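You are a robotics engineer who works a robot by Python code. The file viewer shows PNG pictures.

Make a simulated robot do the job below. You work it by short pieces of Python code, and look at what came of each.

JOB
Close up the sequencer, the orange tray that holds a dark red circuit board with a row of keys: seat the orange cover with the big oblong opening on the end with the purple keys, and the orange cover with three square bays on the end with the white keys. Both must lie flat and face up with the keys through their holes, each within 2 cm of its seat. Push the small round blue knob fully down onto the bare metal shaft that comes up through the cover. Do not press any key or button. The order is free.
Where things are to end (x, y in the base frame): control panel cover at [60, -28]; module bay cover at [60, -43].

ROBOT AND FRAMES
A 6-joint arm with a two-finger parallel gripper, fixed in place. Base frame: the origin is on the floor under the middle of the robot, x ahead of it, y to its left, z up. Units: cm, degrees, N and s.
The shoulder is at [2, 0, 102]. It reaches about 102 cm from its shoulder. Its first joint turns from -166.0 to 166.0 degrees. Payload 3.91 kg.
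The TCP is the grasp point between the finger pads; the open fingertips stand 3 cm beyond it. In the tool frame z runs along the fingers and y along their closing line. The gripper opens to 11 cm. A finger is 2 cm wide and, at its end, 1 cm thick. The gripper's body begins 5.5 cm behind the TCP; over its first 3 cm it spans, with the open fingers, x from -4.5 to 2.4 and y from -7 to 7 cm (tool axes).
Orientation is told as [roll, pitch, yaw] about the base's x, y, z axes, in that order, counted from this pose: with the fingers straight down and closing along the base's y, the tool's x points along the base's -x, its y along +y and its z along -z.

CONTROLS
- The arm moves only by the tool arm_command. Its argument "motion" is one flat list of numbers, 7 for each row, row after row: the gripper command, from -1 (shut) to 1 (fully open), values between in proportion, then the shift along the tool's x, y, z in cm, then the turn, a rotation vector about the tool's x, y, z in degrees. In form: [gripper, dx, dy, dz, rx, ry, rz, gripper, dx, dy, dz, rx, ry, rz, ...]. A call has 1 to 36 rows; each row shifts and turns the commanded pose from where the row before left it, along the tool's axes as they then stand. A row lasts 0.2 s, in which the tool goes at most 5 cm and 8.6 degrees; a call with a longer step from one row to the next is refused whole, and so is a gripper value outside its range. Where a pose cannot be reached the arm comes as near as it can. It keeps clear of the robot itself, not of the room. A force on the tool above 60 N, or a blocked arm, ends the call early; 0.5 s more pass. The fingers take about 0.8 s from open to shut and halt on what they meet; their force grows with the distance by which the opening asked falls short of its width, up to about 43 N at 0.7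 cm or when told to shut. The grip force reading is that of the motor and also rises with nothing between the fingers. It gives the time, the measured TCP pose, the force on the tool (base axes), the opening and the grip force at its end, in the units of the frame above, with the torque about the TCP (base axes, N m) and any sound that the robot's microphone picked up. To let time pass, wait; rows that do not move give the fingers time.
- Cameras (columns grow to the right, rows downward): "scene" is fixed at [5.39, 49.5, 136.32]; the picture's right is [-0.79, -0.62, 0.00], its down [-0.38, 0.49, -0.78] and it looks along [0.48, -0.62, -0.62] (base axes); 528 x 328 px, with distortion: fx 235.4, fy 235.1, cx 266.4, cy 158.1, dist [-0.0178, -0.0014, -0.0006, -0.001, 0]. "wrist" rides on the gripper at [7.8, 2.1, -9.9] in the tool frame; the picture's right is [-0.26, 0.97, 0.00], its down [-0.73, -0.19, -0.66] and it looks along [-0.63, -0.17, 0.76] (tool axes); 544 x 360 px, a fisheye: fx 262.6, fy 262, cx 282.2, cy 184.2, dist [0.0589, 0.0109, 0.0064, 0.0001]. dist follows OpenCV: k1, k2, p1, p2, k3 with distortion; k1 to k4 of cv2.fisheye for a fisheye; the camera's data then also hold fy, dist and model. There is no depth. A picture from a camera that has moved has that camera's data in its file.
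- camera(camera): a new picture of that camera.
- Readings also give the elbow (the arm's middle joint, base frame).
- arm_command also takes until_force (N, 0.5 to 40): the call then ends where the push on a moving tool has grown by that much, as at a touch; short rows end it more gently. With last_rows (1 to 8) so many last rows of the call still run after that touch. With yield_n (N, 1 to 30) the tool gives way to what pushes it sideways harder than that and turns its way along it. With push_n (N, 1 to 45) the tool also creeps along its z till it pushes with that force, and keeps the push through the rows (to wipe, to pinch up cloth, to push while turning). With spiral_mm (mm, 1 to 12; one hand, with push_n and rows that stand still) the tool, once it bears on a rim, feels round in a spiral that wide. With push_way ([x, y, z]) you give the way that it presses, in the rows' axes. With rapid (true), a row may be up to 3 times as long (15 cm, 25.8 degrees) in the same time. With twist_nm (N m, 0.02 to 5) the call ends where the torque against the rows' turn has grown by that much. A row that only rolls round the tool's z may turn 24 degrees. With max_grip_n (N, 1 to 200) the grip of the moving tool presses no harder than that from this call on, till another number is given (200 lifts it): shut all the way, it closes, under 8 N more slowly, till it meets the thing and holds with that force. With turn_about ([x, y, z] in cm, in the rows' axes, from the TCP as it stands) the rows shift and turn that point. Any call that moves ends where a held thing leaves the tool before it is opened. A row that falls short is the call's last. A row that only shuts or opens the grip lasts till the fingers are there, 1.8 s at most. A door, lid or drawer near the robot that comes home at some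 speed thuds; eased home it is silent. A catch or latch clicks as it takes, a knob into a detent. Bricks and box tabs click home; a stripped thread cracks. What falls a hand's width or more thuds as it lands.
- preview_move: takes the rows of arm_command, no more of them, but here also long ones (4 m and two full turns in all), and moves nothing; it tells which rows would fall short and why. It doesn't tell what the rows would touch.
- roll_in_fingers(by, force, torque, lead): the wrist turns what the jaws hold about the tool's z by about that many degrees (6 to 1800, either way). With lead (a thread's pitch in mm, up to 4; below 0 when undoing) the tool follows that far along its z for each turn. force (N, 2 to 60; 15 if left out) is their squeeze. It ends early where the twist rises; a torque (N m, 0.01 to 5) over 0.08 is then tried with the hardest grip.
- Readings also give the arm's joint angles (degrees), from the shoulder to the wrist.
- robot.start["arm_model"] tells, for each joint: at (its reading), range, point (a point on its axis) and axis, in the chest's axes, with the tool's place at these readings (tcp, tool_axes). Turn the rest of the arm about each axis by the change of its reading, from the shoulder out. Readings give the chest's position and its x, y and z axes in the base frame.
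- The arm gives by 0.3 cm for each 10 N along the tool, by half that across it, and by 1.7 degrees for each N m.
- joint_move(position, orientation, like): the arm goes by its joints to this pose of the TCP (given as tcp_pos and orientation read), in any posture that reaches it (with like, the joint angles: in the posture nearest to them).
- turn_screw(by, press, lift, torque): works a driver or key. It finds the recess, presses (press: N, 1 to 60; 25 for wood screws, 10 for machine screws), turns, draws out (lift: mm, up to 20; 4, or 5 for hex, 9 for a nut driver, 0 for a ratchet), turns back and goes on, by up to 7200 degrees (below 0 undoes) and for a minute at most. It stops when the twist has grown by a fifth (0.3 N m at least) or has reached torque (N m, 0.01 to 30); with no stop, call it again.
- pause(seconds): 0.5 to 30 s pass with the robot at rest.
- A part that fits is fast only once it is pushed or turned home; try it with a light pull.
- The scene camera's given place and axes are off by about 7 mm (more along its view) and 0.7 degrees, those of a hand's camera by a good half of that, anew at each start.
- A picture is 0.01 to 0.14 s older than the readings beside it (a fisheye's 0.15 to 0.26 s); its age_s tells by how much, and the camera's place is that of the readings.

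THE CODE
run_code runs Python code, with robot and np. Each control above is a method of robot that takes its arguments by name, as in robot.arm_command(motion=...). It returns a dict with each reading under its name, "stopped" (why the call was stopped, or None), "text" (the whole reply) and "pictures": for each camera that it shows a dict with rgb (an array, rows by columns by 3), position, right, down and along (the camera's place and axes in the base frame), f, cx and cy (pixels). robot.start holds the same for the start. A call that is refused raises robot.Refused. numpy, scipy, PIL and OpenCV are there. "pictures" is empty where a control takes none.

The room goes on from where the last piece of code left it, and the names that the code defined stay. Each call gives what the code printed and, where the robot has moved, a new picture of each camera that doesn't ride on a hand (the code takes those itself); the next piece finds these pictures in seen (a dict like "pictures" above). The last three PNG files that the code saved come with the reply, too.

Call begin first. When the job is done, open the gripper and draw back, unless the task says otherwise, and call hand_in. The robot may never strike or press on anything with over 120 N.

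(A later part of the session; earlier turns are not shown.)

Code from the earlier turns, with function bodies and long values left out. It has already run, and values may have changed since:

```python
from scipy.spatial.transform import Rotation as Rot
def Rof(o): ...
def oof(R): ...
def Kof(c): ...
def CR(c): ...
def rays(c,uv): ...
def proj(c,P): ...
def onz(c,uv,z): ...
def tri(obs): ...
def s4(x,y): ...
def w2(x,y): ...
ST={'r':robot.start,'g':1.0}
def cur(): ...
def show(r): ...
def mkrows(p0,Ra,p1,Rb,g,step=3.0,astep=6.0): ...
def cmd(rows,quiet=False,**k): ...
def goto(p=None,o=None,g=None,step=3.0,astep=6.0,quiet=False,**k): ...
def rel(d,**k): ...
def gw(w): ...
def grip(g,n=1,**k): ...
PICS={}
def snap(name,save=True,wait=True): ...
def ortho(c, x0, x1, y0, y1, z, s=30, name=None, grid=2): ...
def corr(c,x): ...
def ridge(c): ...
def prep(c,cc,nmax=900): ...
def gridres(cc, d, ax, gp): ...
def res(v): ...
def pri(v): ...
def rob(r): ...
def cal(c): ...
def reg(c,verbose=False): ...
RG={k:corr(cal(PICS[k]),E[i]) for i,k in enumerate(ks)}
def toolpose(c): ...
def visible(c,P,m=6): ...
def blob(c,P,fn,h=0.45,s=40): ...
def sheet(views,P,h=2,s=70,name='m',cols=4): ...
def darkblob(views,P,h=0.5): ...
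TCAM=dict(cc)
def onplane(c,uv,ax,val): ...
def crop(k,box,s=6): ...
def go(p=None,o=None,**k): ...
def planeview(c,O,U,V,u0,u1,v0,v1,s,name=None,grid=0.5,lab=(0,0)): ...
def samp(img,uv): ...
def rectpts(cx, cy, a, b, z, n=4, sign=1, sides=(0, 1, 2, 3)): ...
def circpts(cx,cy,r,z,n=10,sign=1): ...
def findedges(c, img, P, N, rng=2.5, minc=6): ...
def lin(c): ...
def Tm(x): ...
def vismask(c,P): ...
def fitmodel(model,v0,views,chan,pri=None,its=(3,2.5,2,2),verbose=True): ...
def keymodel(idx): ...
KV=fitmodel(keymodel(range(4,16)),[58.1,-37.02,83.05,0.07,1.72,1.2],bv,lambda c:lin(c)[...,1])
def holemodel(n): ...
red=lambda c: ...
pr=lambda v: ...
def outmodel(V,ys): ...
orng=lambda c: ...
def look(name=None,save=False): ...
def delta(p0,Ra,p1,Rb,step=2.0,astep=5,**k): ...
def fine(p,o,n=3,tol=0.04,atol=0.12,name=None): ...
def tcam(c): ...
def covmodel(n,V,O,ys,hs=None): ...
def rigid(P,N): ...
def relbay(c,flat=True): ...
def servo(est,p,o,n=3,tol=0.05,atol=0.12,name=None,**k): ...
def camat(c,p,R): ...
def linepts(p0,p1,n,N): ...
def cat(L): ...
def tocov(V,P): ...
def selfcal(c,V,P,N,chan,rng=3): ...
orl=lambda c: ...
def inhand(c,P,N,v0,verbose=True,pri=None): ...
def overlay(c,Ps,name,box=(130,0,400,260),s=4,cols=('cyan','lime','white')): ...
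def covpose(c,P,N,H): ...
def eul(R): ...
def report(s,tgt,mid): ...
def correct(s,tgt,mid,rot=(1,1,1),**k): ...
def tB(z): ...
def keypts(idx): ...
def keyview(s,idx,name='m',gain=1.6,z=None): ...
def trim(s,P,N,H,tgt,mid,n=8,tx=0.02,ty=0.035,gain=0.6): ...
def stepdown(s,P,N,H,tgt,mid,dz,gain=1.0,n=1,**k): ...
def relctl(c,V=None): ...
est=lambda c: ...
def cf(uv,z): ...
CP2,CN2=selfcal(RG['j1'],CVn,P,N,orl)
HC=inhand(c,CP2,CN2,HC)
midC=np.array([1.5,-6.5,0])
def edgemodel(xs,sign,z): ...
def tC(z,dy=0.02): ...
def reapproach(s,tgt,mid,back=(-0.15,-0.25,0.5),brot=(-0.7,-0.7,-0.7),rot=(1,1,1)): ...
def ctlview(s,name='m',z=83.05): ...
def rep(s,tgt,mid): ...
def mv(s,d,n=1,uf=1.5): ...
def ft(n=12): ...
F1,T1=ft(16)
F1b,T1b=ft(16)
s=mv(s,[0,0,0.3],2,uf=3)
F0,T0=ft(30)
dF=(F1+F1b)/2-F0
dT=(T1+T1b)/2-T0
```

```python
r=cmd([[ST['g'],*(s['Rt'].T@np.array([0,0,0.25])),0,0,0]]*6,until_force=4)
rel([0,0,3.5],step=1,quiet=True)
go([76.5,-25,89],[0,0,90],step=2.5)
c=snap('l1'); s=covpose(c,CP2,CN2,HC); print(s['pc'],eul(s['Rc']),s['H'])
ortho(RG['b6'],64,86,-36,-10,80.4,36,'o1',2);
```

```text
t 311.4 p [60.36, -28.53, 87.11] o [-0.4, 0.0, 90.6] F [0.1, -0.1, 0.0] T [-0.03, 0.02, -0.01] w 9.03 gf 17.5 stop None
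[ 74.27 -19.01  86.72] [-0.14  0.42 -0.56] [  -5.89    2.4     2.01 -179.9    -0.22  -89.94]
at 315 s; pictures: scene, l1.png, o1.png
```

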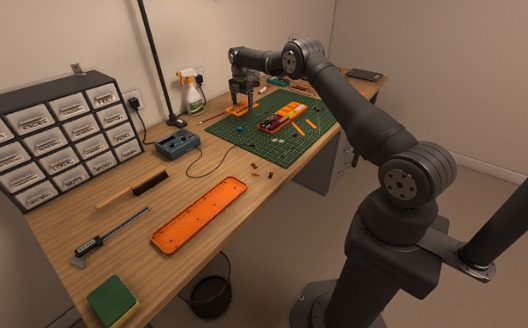

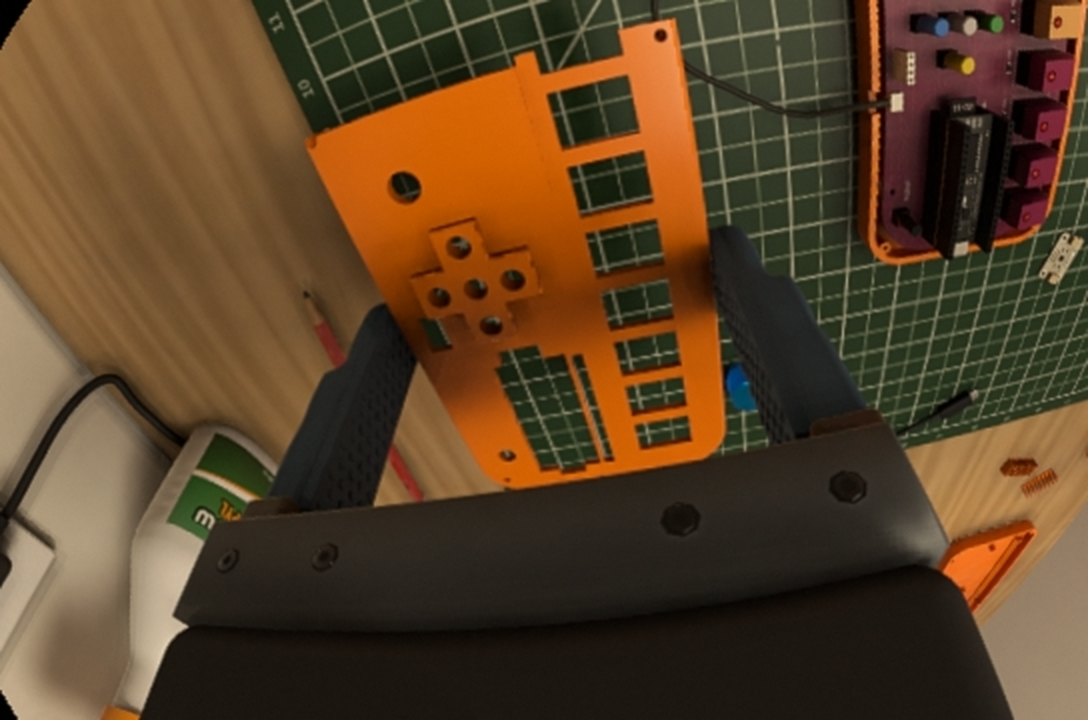

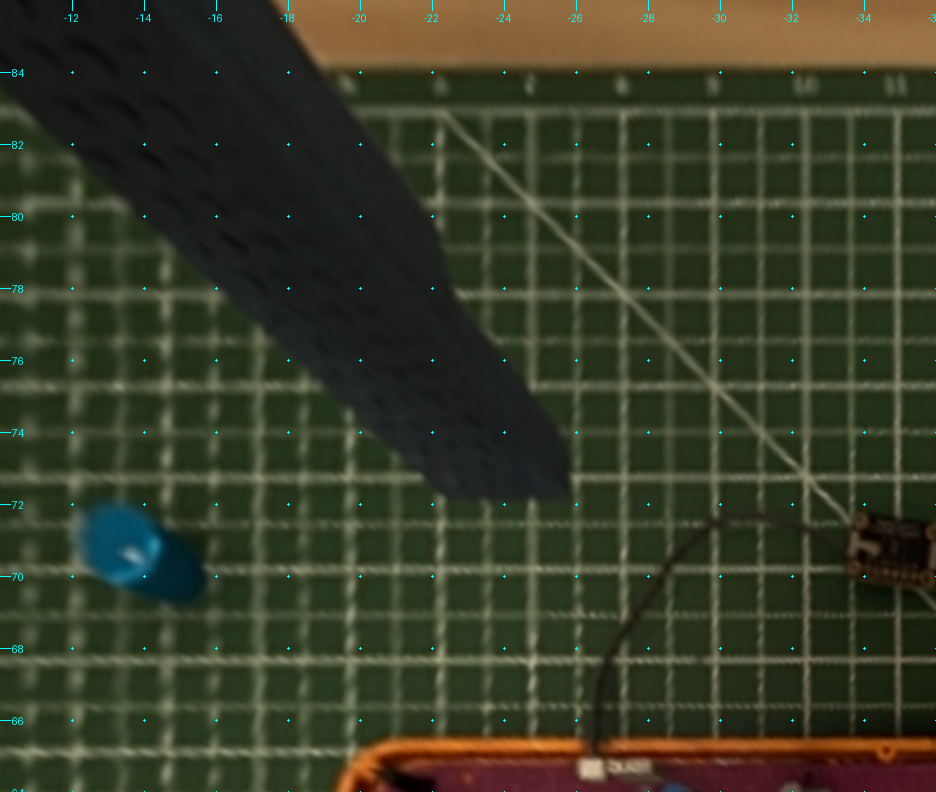

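```python
goto([77.0,-24.3,84.2],step=1,quiet=True)
r=cmd([[ST['g'],0,0,0.15,0,0,0]]*10,until_force=2.5)
grip(gw(9.9),quiet=True)
c=snap('l2',False); s=covpose(c,CP2,CN2,HC); print(s['pc'],eul(s['Rc']),s['H'],s['pt'])
PARK=s
rel([0,0,2],step=0.5,quiet=True); go([74,-26,91],step=2)
go([60.5,-36,90],[0,0,90],step=2.5); c=snap('l3'); RG['l3']=reg(c)
fitmodel(edgemodel(np.linspace(60,64,14),-1,82.74),[-34.85],[RG['l3']],orl)
KV2=fitmodel(keymodel(range(4,7)),KV,[RG['l3']],lambda c:lin(c)[...,1],pri=lambda v:[(v[3]-KV[3])/0.01,(v[2]-KV[2])/0.005])
ortho(RG['l3'],55,66,-46,-30,82.74,75,'o1',1);
```

```text
t 318.4 p [77.04, -24.37, 83.42] o [0.3, 0.2, 89.6] F [-0.6, 0.5, 0.1] T [-0.01, -0.01, -0.01] w 9.03 gf 17.3 stop stopped in row 8: the force on the tool changed by as much as was asked; the commanded pose now lies on the row's line, as far along as the tool got
   > stopped in row 8: the force on the tool changed by as much as was asked; the commanded pose now lies on the row's line, as far along as the tool got
[ 74.76 -18.36  81.3 ] [ 0.09  0.04 -0.65] [  -5.89    2.38    2.03 -179.75    0.12  -89.85] [ 77.09 -24.27  83.34]
n 14 med 0.007 [-34.847]
n 48 med 0.1 [58.072, -37.012, 83.067, 0.114, 1.704, 1.049]
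at 325 s; pictures: scene, l3.png, o1.png
```

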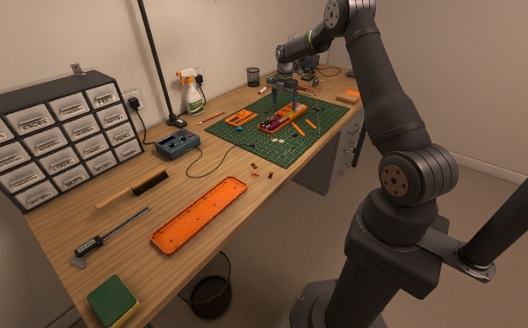

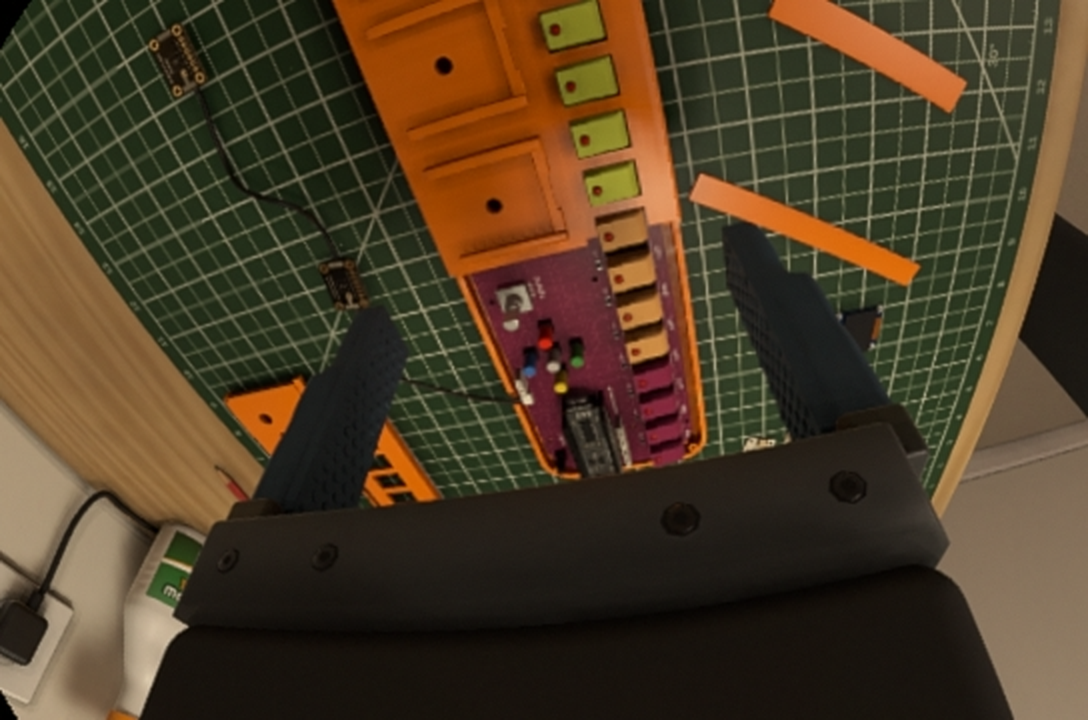

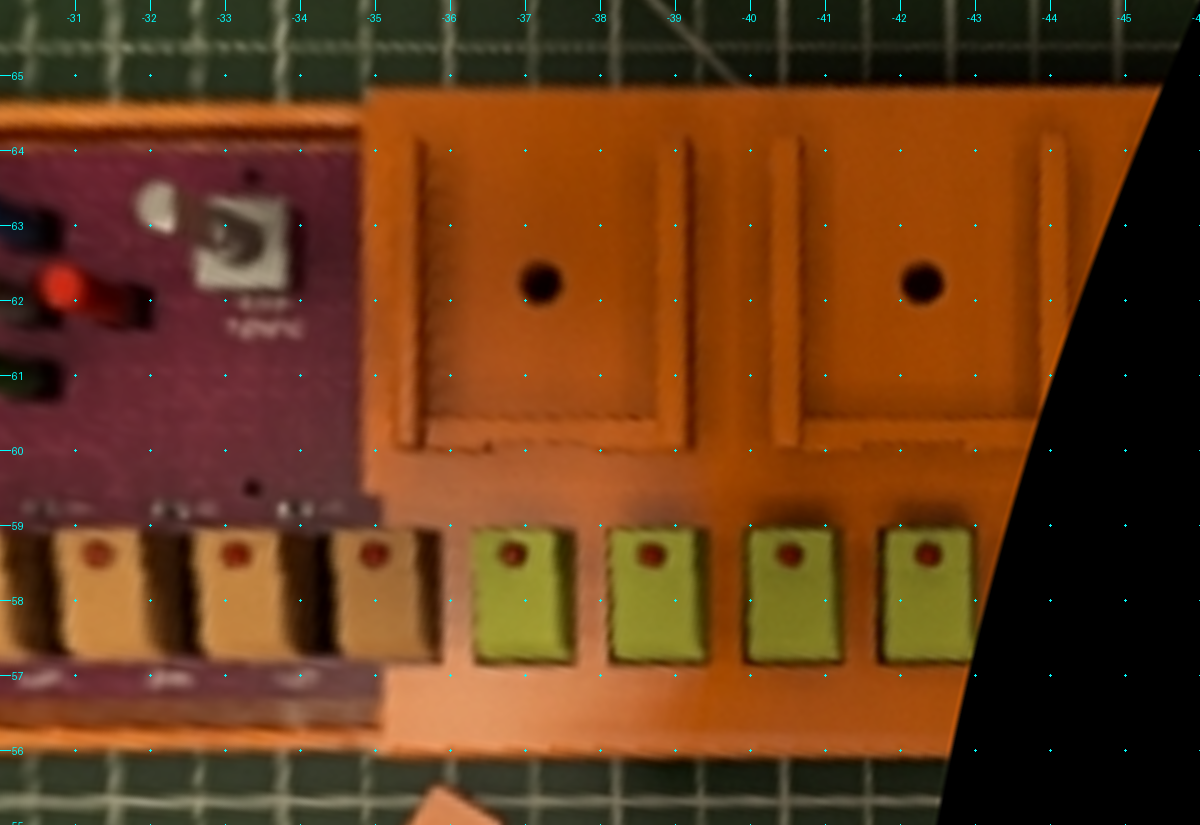

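```python
def regtool(c):
    cr=reg(c); Rt=Rot.from_matrix(CR(cr)@np.linalg.inv(CR(TCAM))).as_matrix(); return cr['position']-Rt@TCAM['position'],Rt
go([62.4,-42.0,88.5],[0,0,90],g=gw(0.1)); grip(gw(0.1),quiet=True)
c,q,R=servo(regtool,[62.4,-42.0,86.3],[0,0,90],n=1,step=1)
r=cmd([[ST['g'],0,0,0.1,0,0,0]]*10,until_force=2)
r=cmd([[ST['g'],0,0,0.1,0,0,0]]); ft(2)
c=snap('l4'); print(regtool(c)[0])
```

```text
at [ 62.55 -41.74  88.37] [ 0.02 -0.4  90.07] err 2.093 0.41 F [-0.5, 0.8, -0.3]
  at [ 62.41 -42.02  86.29] [-0.25  0.04 90.1 ] err 0.026 0.27 F [0.6, 0.6, -0.4]
t 332.1 p [62.52, -42.13, 85.6] o [-0.2, -0.1, 90.0] F [0.6, 0.5, 0.9] T [0.01, -0.04, 0.03] w 0.0 gf 6.0 stop stopped in row 10: the force on the tool changed by as much as was asked; the commanded pose now lies on the row's line, as far along as the tool got
   > stopped in row 10: the force on the tool changed by as much as was asked; the commanded pose now lies on the row's line, as far along as the tool got
t 332.3 p [62.52, -42.14, 85.6] o [-0.3, -0.1, 90.0] F [-0.2, 0.7, 2.7] T [0.0, 0.04, 0.02] w 0.0 gf 6.2 stop None
F [ 0.08 -0.12  2.27] T [0.005, 0.015, -0.015] sd [0.011, 0.011, 0.011]
[ 62.51 -42.17  85.58]
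at 334 s; pictures: scene, l4.png
```

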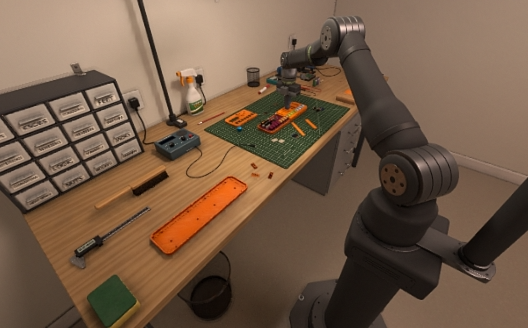

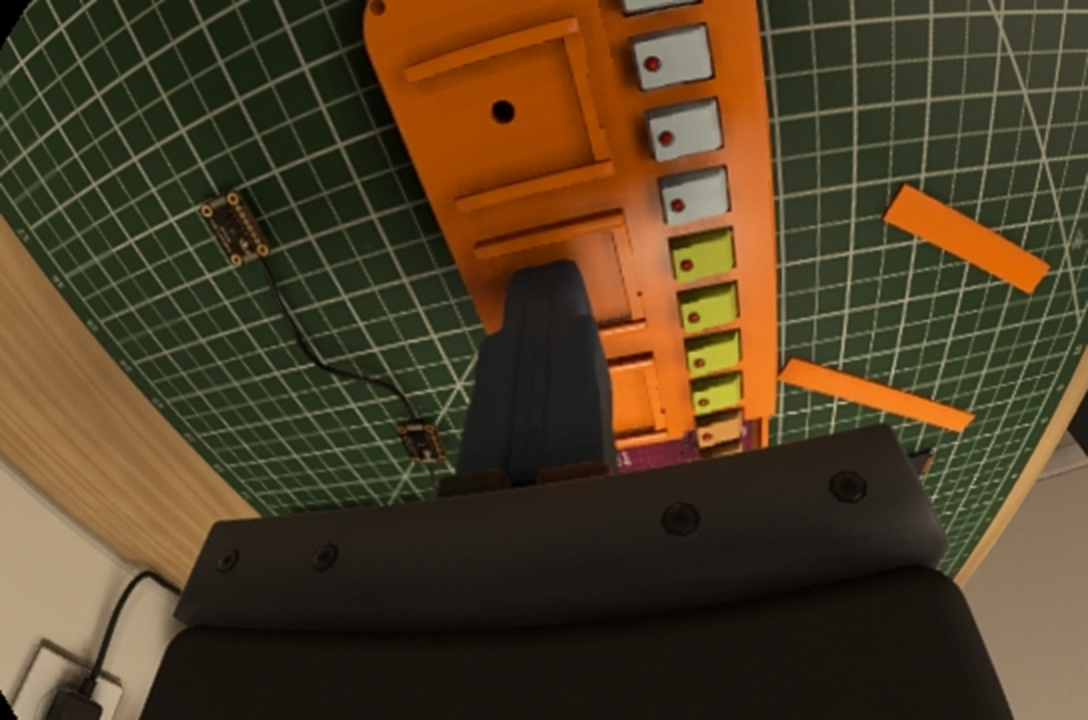

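```python
def baytrack(c):
    cr=reg(c); P=np.array([62.3,-47.5,82.76])
    for i in range(3): P=onz(cr,blob(cr,P,lambda im:-im[...,0],0.5),82.76)[0]
    Ls=[]
    for i in (13,14):
        L=np.array([58.63,-22.62-1.8*i,83.14])
        for it in range(2): L=onz(cr,blob(cr,L,lambda im:-im[...,1],0.36),83.14)[0]
        Ls.append(L)
    L=np.mean(Ls,0); print('bay hole',np.round(P[:2],3).tolist(),'leds',np.round(L[:2],3).tolist(),'rel',np.round((P-L)[:2],3).tolist()); return P,L
P0_,L0_=baytrack(PICS['l4'])
for i in range(4):
    cmd([[ST['g'],0.08,0,0,0,0,0]],quiet=True); c=snap('tmp',False); print(regtool(c)[0],ST['r']['text'].split('\n')[-1]); P,L=baytrack(c)
    if (P-L)[1]-(P0_-L0_)[1]<-0.13 or abs(L[1]-L0_[1])>0.05: break
ft(2);
```

```text
bay hole [62.204, -47.485] leds [58.643, -46.925] rel [3.561, -0.561]
[ 62.51 -42.17  85.58] chest axes: [[1.0, 0.0, 0.0001], [0.0, 1.0, 0.0], [-0.0001, 0.0, 1.0]]
bay hole [62.204, -47.485] leds [58.646, -46.923] rel [3.558, -0.562]
[ 62.51 -42.27  85.58] chest axes: [[1.0, 0.0, 0.0], [0.0, 1.0, -0.0001], [0.0, 0.0001, 1.0]]
bay hole [62.195, -47.556] leds [58.634, -46.917] rel [3.561, -0.64]
[ 62.52 -42.37  85.58] chest axes: [[1.0, 0.0, 0.0001], [0.0, 1.0, -0.0001], [-0.0001, 0.0001, 1.0]]
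bay hole [62.202, -47.644] leds [58.651, -46.971] rel [3.551, -0.673]
[ 62.52 -42.38  85.58] chest axes: [[1.0, 0.0, 0.0001], [0.0, 1.0, -0.0001], [-0.0001, 0.0001, 1.0]]
bay hole [62.201, -47.648] leds [58.651, -46.974] rel [3.55, -0.674]
F [0.05 1.48 4.42] T [0.045, 0.015, 0.015] sd [0.004, 0.018, 0.011]
at 339 s; pictures: scene
```

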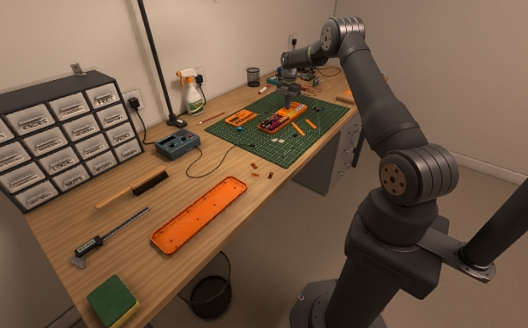

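```python
cmd([[ST['g'],0,0,-0.3,0,0,0]]*3,quiet=True)
go([60.5,-38,90],[0,0,90],g=1); c=snap('m1',False); RG['m1']=reg(c)
go([60.5,-28,90],[0,0,90]); c=snap('m2',False); RG['m2']=reg(c)
go([62,-27,90],[0,15,90]); c=snap('m3',False); RG['m3']=reg(c)
for k in ['m1','m2']: fitmodel(edgemodel(np.linspace(60,64,14),-1,82.74),[-34.95],[RG[k]],orl)
mv_=[RG[k] for k in ['m1','m2','m3']]
KV2=fitmodel(keymodel(range(4,7)),KV,mv_,lambda c:lin(c)[...,1],pri=lambda v:[(v[3]-KV[3])/0.01,(v[2]-KV[2])/0.005])
def leds(views,idx):
    out=[]
    for i in idx:
        for c in views:
            L=np.array([58.6+0.0022*i,-22.66-1.8*i,83.11])
            if not vismask(c,L[None])[0] or rays(c,proj(c,L))[0][2]>-0.85: continue
            for it in range(2): L=onz(c,blob(c,L,lambda im:-im[...,1],0.36),83.11)[0]
            out.append([i,L[0],L[1]+1.8*i])
    return np.array(out)
o=leds(mv_,range(4,13)); print(np.polyfit(o[:,0]-8,o[:,1],1).tolist(),o[:,2].mean(),o[:,2].std())
o=leds([RG[k] for k in ['l3','h1','h2']],range(4,13)); print('before',np.polyfit(o[:,0]-8,o[:,1],1).tolist(),o[:,2].mean(),o[:,2].std())
```

```text
n 14 med 0.004 [-35.046]
n 14 med 0.003 [-35.012]
n 144 med 0.199 [58.07, -37.061, 83.066, 0.113, 1.69, 1.067]
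[0.0017509363939495466, 58.62054924419247] -22.670367219159488 0.006800951918111419
before [-0.004204179788921271, 58.60672033184135] -22.608023539057044 0.010163871840628134
at 344 s; pictures: scene
```

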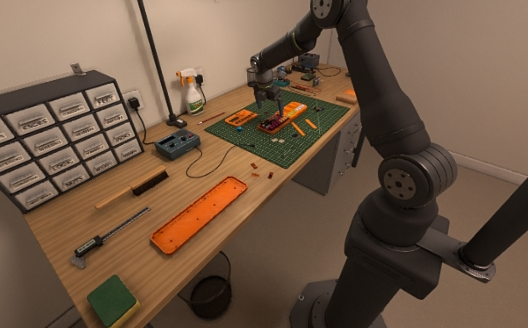

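```python
KV_old=KV.copy(); KV[1]-=0.052; K0=KV[:3]+Tm([0,0,0,0,0,KV[3]])@[0,14.4,0]; print(K0)
go([74,-25,90],[0,0,89.5],g=gw(9.9),step=2.5); go([77.05,-24.3,86],[0,0,89.4],step=1)
c=snap('n1'); cr=reg(c)
CV6=fitmodel(rigid(CP2,CN2),np.r_[PARK['pc'],eul(PARK['Rc'])],[cr],orl,its=(4,3,2,1.5))
```

```text
[ 58.04 -22.67  83.07]
n 246 med 0.099 [74.759, -18.36, 81.295, 0.117, 0.204, -0.632]
at 348 s; pictures: scene, n1.png
```

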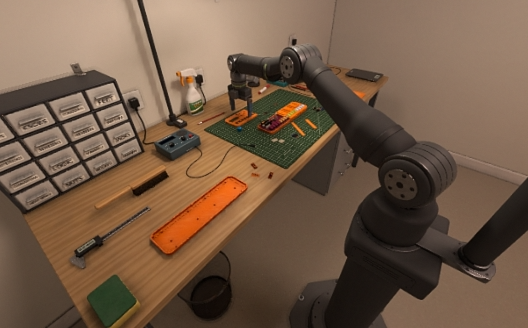

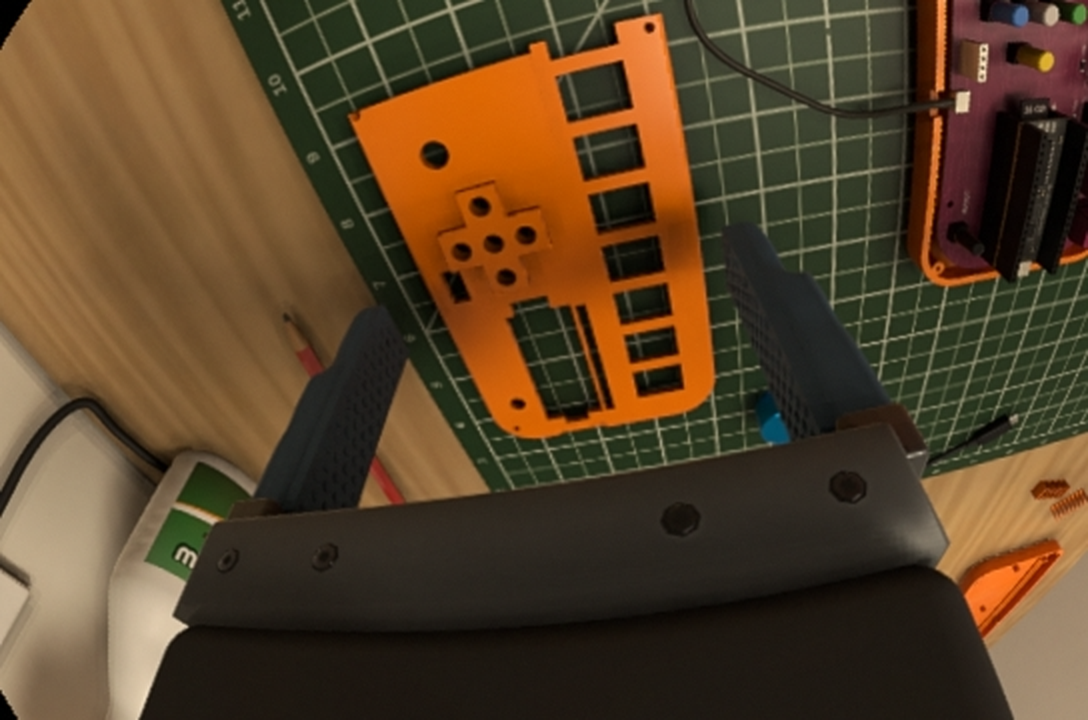

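```python
gp=CV6[:3]+Tm(CV6)@[2.39,-5.9,0]
c,q,R=servo(regtool,[gp[0],gp[1],84.5],[0,0,90+CV6[5]],n=2,step=1,tol=0.1,atol=0.4)
r=cmd([[ST['g'],0,0,0.15,0,0,0]]*10,until_force=3)
cmd([[ST['g'],0,0,-0.08,0,0,0]],quiet=True)
r=grip(gw(7.5),max_grip_n=20)
rel([0,0,1.5],step=0.4,quiet=True)
c=snap('n2',False); HC=inhand(c,CP2,CN2,HC)
go([75,-24.5,90],step=1.5); go([60.45,-28.55,89.5],[0,0,90.1],step=2.5)
c=snap('n3'); s=covpose(c,CP2,CN2,HC); HC=s['H']
def tC(z,dy=-0.015): return [K0[0],K0[1]+dy,z,KV[3]]
rep(s,tC(85),midC);
```

```text
at [ 77.22 -24.38  86.04] [-0.09  0.06 89.2 ] err 1.554 0.20 F [-0.3, 0.8, 0.3]
  at [ 77.09 -24.21  84.46] [-0.1   0.05 89.21] err 0.090 0.19 F [0.5, 0.3, 0.4]
t 352.5 p [77.03, -24.22, 83.25] o [0.0, 0.1, 89.2] F [0.5, 0.4, 0.1] T [0.0, 0.0, 0.02] w 9.92 gf 0.2 stop stopped in row 10: the force on the tool changed by as much as was asked; the commanded pose now lies on the row's line, as far along as the tool got
   > stopped in row 10: the force on the tool changed by as much as was asked; the commanded pose now lies on the row's line, as far along as the tool got
t 354.0 p [77.02, -24.32, 83.33] o [-0.1, 0.2, 89.2] F [0.2, -0.2, -0.5] T [0.0, 0.0, -0.01] w 8.99 gf 16.8 stop None
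   > mean force: [-0.31, 0.17, -0.26]
n 238 med 0.099 [-5.864, 2.414, 2.071, -179.862, -0.087, -90.108]
z 87.40 err 0.031 -0.135 ang [-0.03  0.22  0.17] H [  -5.86    2.41    2.07 -179.87   -0.08  -90.08] ['mean force: [0.26, -0.01, -0.18]']
at 359 s; pictures: scene, n3.png
```

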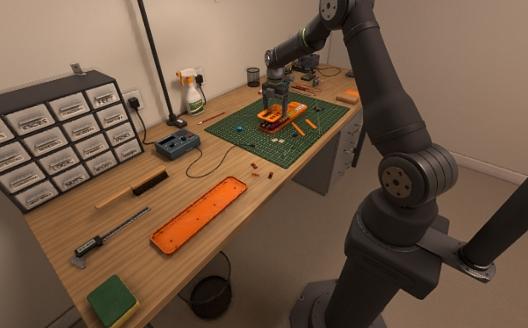

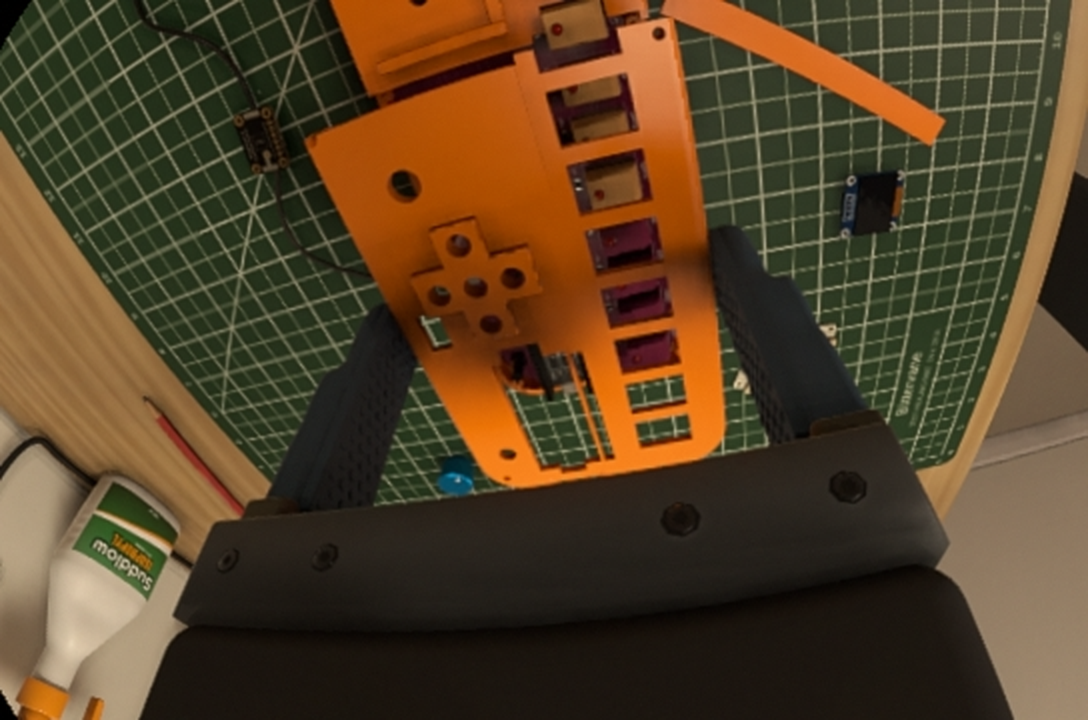

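```python
correct(s,tC(85.0),midC,rot=(0,0,0),step=0.8,quiet=True); c=snap('tmp',False); s=covpose(c,CP2,CN2,HC); rep(s,tC(85),midC)
for i in range(5):
    a=eul(s['Rc'])-[0,0,KV[3]]
    if abs(a[2])<0.13 and np.abs(a[:2]).max()<0.4: break
    correct(s,tC(85.0),midC,rot=(0.5*(abs(a[0])>0.4),0.5*(abs(a[1])>0.4),0.6),step=0.8,quiet=True); c=snap('tmp',False); s=covpose(c,CP2,CN2,HC); rep(s,tC(85),midC)
```

```text
z 85.03 err 0.067 0.023 ang [0.01 0.03 0.15] H [  -5.86    2.41    2.07 -179.83    0.07  -90.06] ['mean force: [-0.51, 0.39, -0.76]']
z 84.91 err 0.007 0.104 ang [-0.02  0.33  0.22] H [  -5.86    2.41    2.07 -179.87   -0.22  -90.12] ['mean force: [-0.51, 0.63, -0.31]']
z 85.01 err -0.006 -0.041 ang [-0.04  0.41  0.23] H [  -5.86    2.42    2.07 -179.88   -0.29  -90.14] ['mean force: [-0.16, 0.26, -0.56]']
z 84.99 err -0.018 -0.033 ang [ 0.34 -0.26 -0.34] H [  -5.86    2.41    2.07 -179.81   -0.02  -90.06] ['mean force: [-0.31, 0.76, -0.36]']
z 85.07 err 0.014 0.103 ang [ 0.3  -0.32  0.15] H [  -5.86    2.41    2.07 -179.83    0.05  -90.06] ['mean force: [0.27, -0.2, -0.19]']
z 84.94 err 0.000 -0.037 ang [ 0.3  -0.18  0.19] H [  -5.86    2.41    2.07 -179.84   -0.11  -90.09] ['mean force: [0.11, 0.06, -0.62]']
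at 366 s; pictures: scene
```

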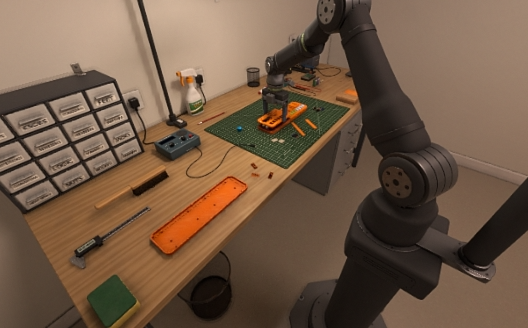

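```python
s['e'],s['z']=rep(s,tC(83),midC); s['stop']=None
s=mv(s,[0,0.02,-(s['z']-84.45)],3)
for i in range(14):
    if s['stop'] or s['z']<83.6: break
    e=s['e']; bad=np.abs(e[:2]).max()>0.07
    s=mv(s,[e[0]*0.3,e[1]*0.3,0 if bad else -0.15],2)
```

```text
z 84.94 err 0.000 -0.037 ang [ 0.3  -0.18  0.19] H [  -5.86    2.41    2.07 -179.84   -0.11  -90.09] ['mean force: [0.11, 0.06, -0.62]']
z 84.52 err 0.081 0.031 ang [ 0.21 -0.11  0.2 ] H [  -5.86    2.41    2.07 -179.91   -0.18  -90.11] ['mean force: [-0.05, -0.01, -0.05]']
z 84.51 err 0.022 0.110 ang [ 0.25 -0.16  0.21] H [  -5.86    2.41    2.07 -179.87   -0.13  -90.1 ] ['mean force: [0.17, 0.04, -0.52]']
z 84.50 err -0.058 0.047 ang [ 0.23 -0.18  0.2 ] H [  -5.86    2.41    2.07 -179.87   -0.11  -90.1 ] ['mean force: [-0.2, -0.36, -0.41]']
z 84.35 err -0.013 0.007 ang [ 0.27 -0.15  0.2 ] H [  -5.86    2.41    2.07 -179.87   -0.14  -90.1 ] ['mean force: [-0.08, -0.11, -0.24]']
z 84.24 err 0.069 0.069 ang [ 0.24 -0.13  0.19] H [  -5.86    2.41    2.07 -179.86   -0.15  -90.1 ] ['mean force: [0.2, 0.25, -0.43]']
z 84.11 err 0.053 -0.078 ang [ 0.24 -0.19  0.18] H [  -5.86    2.41    2.07 -179.89   -0.1   -90.09] ['mean force: [-0.28, 0.14, -0.42]']
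z 84.11 err -0.000 0.003 ang [ 0.24 -0.18  0.2 ] H [  -5.86    2.41    2.07 -179.87   -0.1   -90.1 ] ['mean force: [0.26, 0.46, -0.58]']
z 83.99 err 0.061 -0.079 ang [ 0.28 -0.18  0.2 ] H [  -5.86    2.41    2.07 -179.86   -0.1   -90.1 ] ['mean force: [-0.13, -0.15, -0.13]']
z 83.99 err 0.004 -0.002 ang [ 0.26 -0.16  0.2 ] H [  -5.86    2.41    2.07 -179.87   -0.12  -90.1 ] ['mean force: [-0.35, -0.27, -0.35]']
z 83.86 err 0.001 -0.001 ang [ 0.24 -0.13  0.2 ] H [  -5.86    2.41    2.07 -179.88   -0.15  -90.11] ['mean force: [-0.06, 0.19, -0.25]']
z 83.71 err 0.009 -0.000 ang [ 0.21 -0.14  0.2 ] H [  -5.86    2.41    2.07 -179.89   -0.15  -90.1 ] ['mean force: [0.18, 0.14, -0.33]']
z 83.47 err 0.009 -0.003 ang [ 0.26 -0.16  0.2 ] H [  -5.86    2.41    2.07 -179.86   -0.12  -90.1 ] ['mean force: [0.18, 0.19, -0.24]']
at 381 s; pictures: scene
```

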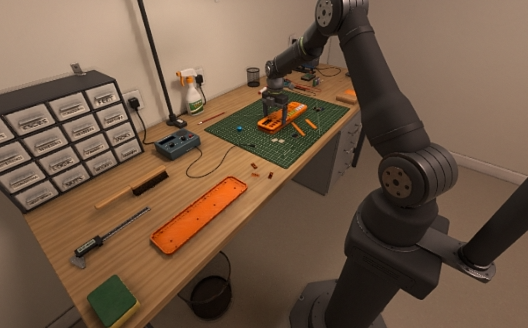

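```python
for i in range(5):
    s=mv(s,[0,0,-0.1],2,uf=1.5)
    if s['stop'] or abs(s['H'][2]-2.07)>0.03 or abs(s['H'][3]+179.87)>0.15 or np.abs(s['e'][:2]).max()>0.045: break
snap('n4',False); ctlview(s,z=83.05)
```

```text
z 83.37 err 0.015 -0.006 ang [ 0.27 -0.19  0.19] H [  -5.86    2.41    2.07 -179.86   -0.08  -90.09] ['mean force: [0.16, -0.27, -0.55]']
z 83.25 err 0.016 -0.004 ang [ 0.24 -0.17  0.18] H [  -5.86    2.41    2.07 -179.88   -0.1   -90.08] ['mean force: [-0.02, 0.17, -0.2]']
z 83.15 err 0.014 -0.005 ang [ 0.29 -0.16  0.18] H [  -5.86    2.41    2.07 -179.86   -0.13  -90.08] ['mean force: [0.33, 0.15, -0.1]']
z 83.15 err 0.021 -0.002 ang [ 0.25 -0.14  0.18] H [  -5.86    2.41    2.07 -179.86   -0.14  -90.08] ['mean force: [-0.18, 0.02, -0.14]']
z 83.04 err 0.020 -0.001 ang [ 0.25 -0.06  0.19] H [  -5.86    2.41    2.07 -179.88   -0.21  -90.09] ['mean force: [-0.06, -0.08, -0.29]']
at 387 s; pictures: scene, m.png
```

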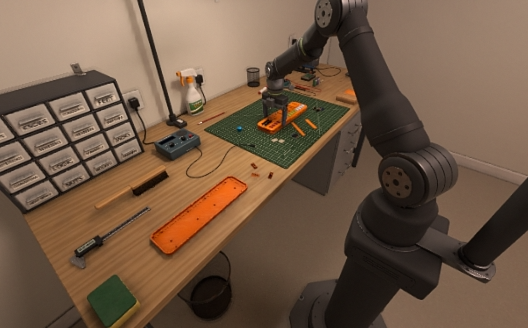

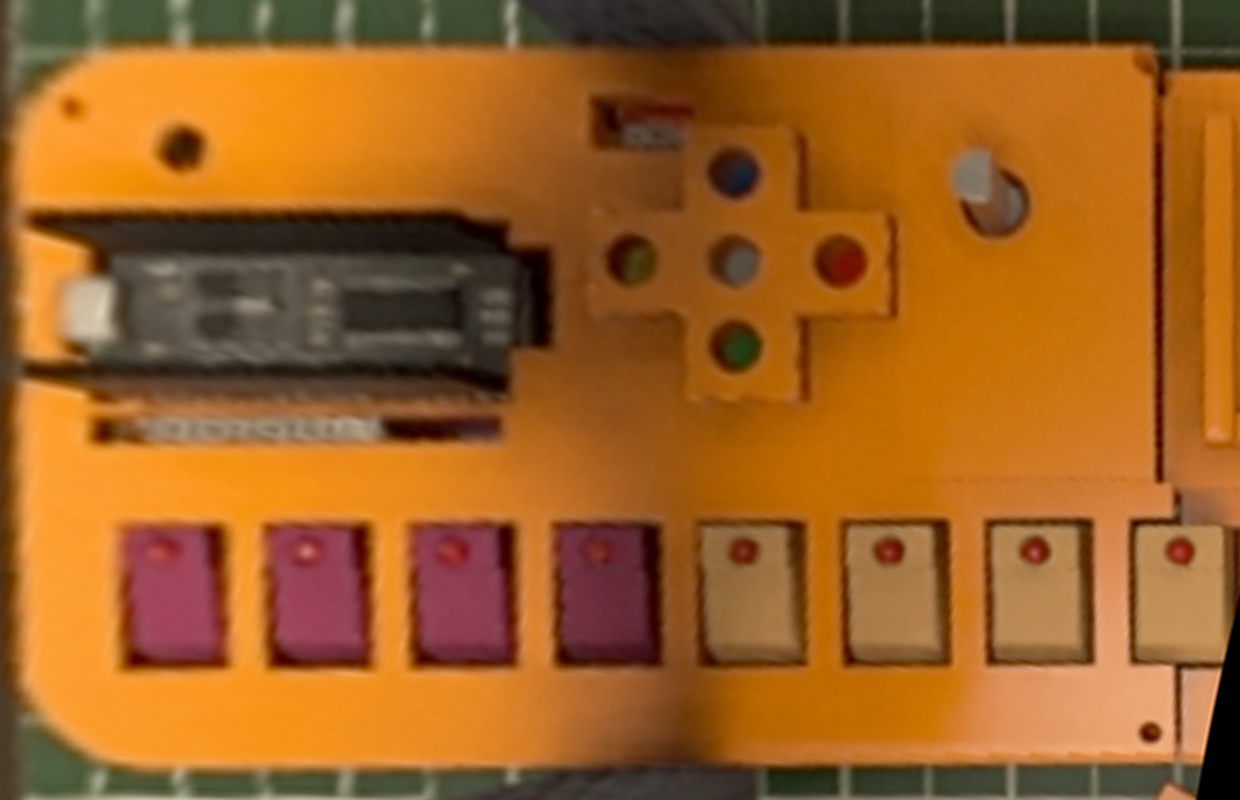

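```python
for i in range(6):
    s=mv(s,[0,0,-0.1],2,uf=1.5)
    if s['stop'] or abs(s['H'][2]-2.07)>0.04 or abs(s['H'][3]+179.87)>0.2: break
ft(8); snap('n5',False); ctlview(s,z=83.05)
```

```text
t 388.4 p [60.23, -28.46, 85.07] o [-0.2, 0.0, 90.2] F [0.2, 0.5, -0.4] T [-0.02, 0.0, -0.02] w 8.99 gf 17.2 stop stopped in row 2: the force on the tool changed by as much as was asked; the commanded pose now lies on the row's line, as far along as the tool got
   > stopped in row 2: the force on the tool changed by as much as was asked; the commanded pose now lies on the row's line, as far along as the tool got
z 82.92 err -0.038 0.074 ang [ 0.32 -0.13  0.18] H [  -5.86    2.41    2.06 -179.81   -0.15  -90.08] ['mean force: [-0.27, 0.1, -0.46]']
F [ 0.01 -0.12 -0.33] T [-0.006, -0.004, 0.003] sd [0.005, 0.005, 0.007]
at 394 s; pictures: scene, m.png
```

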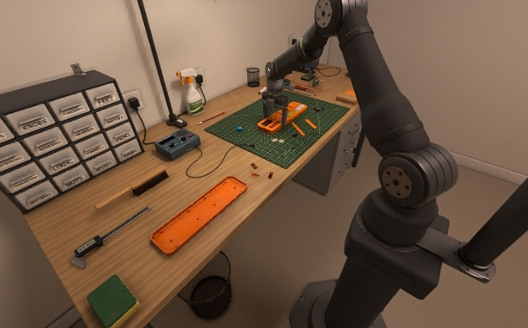

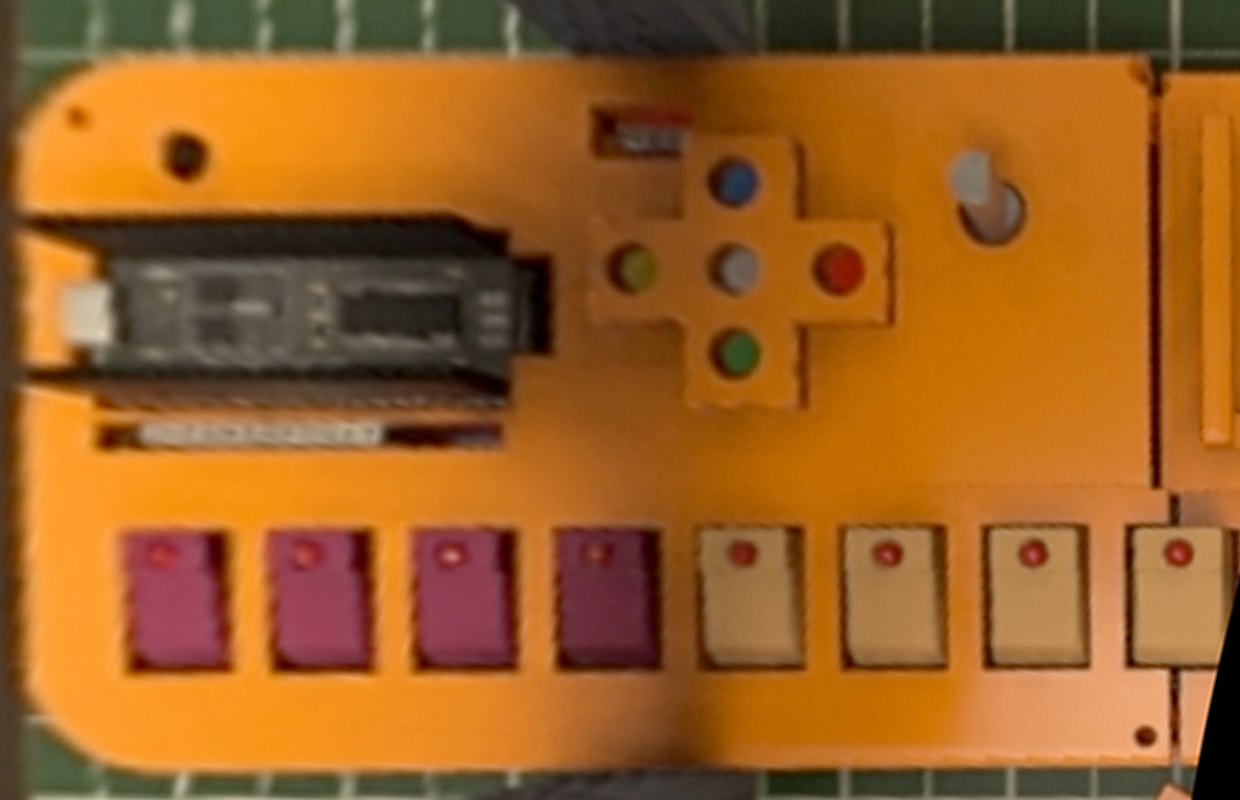

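```python
for i in range(4):
    s=mv(s,[0,0,-0.1],2,uf=1.8)
    if s['stop'] or abs(s['H'][2]-2.07)>0.04 or abs(s['H'][3]+179.87)>0.2: break
ft(6);
```

```text
z 82.93 err -0.036 0.072 ang [ 0.31 -0.11  0.18] H [  -5.86    2.41    2.06 -179.81   -0.15  -90.08] ['mean force: [0.23, 0.23, -0.2]']
t 395.7 p [60.23, -28.46, 85.04] o [-0.2, 0.0, 90.2] F [0.3, 0.4, -0.1] T [0.0, 0.0, 0.01] w 8.99 gf 17.4 stop stopped in row 2: the force on the tool changed by as much as was asked; the commanded pose now lies on the row's line, as far along as the tool got
   > stopped in row 2: the force on the tool changed by as much as was asked; the commanded pose now lies on the row's line, as far along as the tool got
z 82.89 err -0.033 0.075 ang [ 0.32 -0.07  0.2 ] H [  -5.86    2.41    2.06 -179.82   -0.19  -90.09] ['mean force: [-0.2, 0.11, -0.18]']
F [ 0.   -0.06  0.15] T [0.027, 0.005, -0.012] sd [0.008, 0.007, 0.011]
at 399 s; pictures: scene
```

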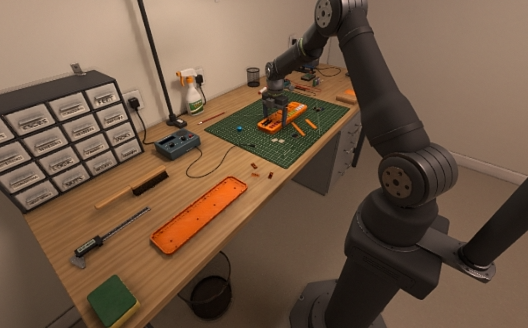

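```python
grip(gw(10.2),quiet=True)
c=snap('n6'); s=covpose(c,CP2,CN2,HC+np.array([0,0,0.2,0,0,0])); rep(s,tC(83),midC); ctlview(s,z=82.7)
```

```text
z 82.60 err -0.029 0.094 ang [-0.01  0.27 -0.24] H [  -5.87    2.4     2.38 -180.15   -0.56  -90.16] ['mean force: [-0.12, -0.56, 0.07]']
at 401 s; pictures: scene, n6.png, m.png
```

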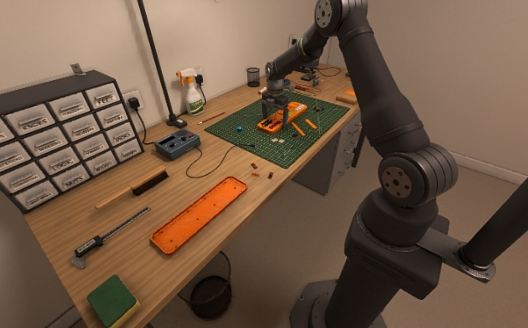

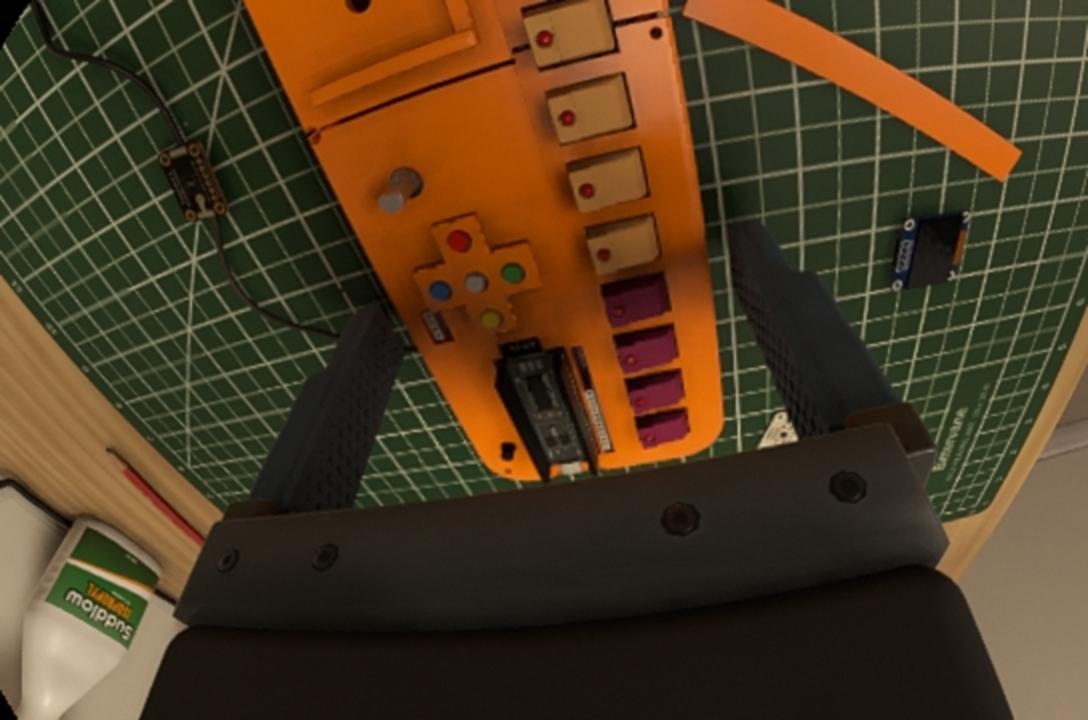

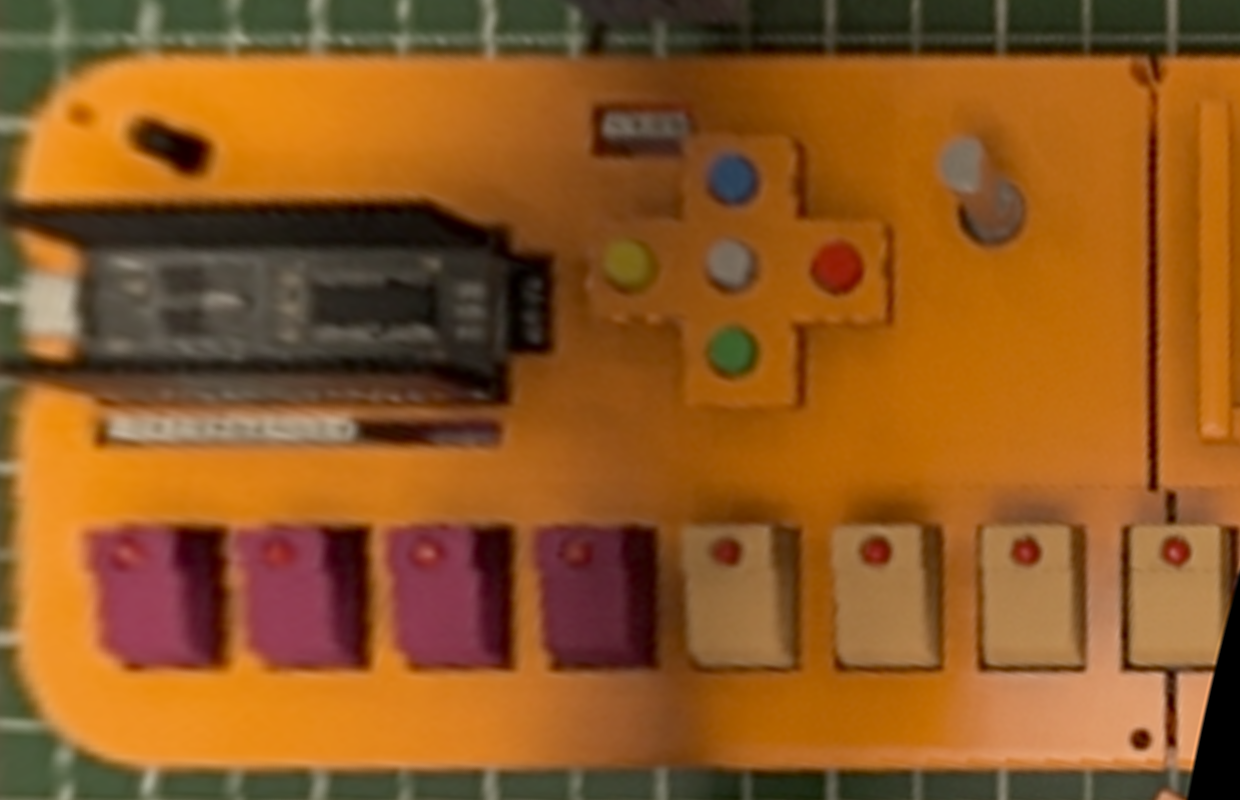

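```python
rel([0,0,5],step=1.5,quiet=True)
go([62,-29,89],[0,15,90],g=1); c=snap('p1',False); RG['p1']=reg(c)
go([63,-34,89],[0,0,90]); c=snap('p2',False); RG['p2']=reg(c)
go([68,-13,88],[0,15,90]); c=snap('p3',False); RG['p3']=reg(c)
go([69,-16,87],[0,0,45]); c=snap('p4',False); RG['p4']=reg(c)
go([68,-16,86.5],[0,-20,0]); c=snap('p5'); RG['p5']=reg(c)
go([65,-25,91],[0,0,0]); go([64,-34,89],[0,0,-45]); c=snap('p6',False); RG['p6']=reg(c)
go([62,-33,89],[0,0,-90]); c=snap('p7',False); RG['p7']=reg(c)
sheet([(k,RG[k]) for k in ['p3','p4','p5','b6','h1','m2','a2','m3']],[70.3,-14.7,82.0],2,75,'m')
sheet([(k,RG[k]) for k in ['p1','p2','p6','p7']],[62.85,-32.93,83.9],1.2,125,'o1')
```

```text
at 419 s; pictures: scene, p5.png, m.png, o1.png
```

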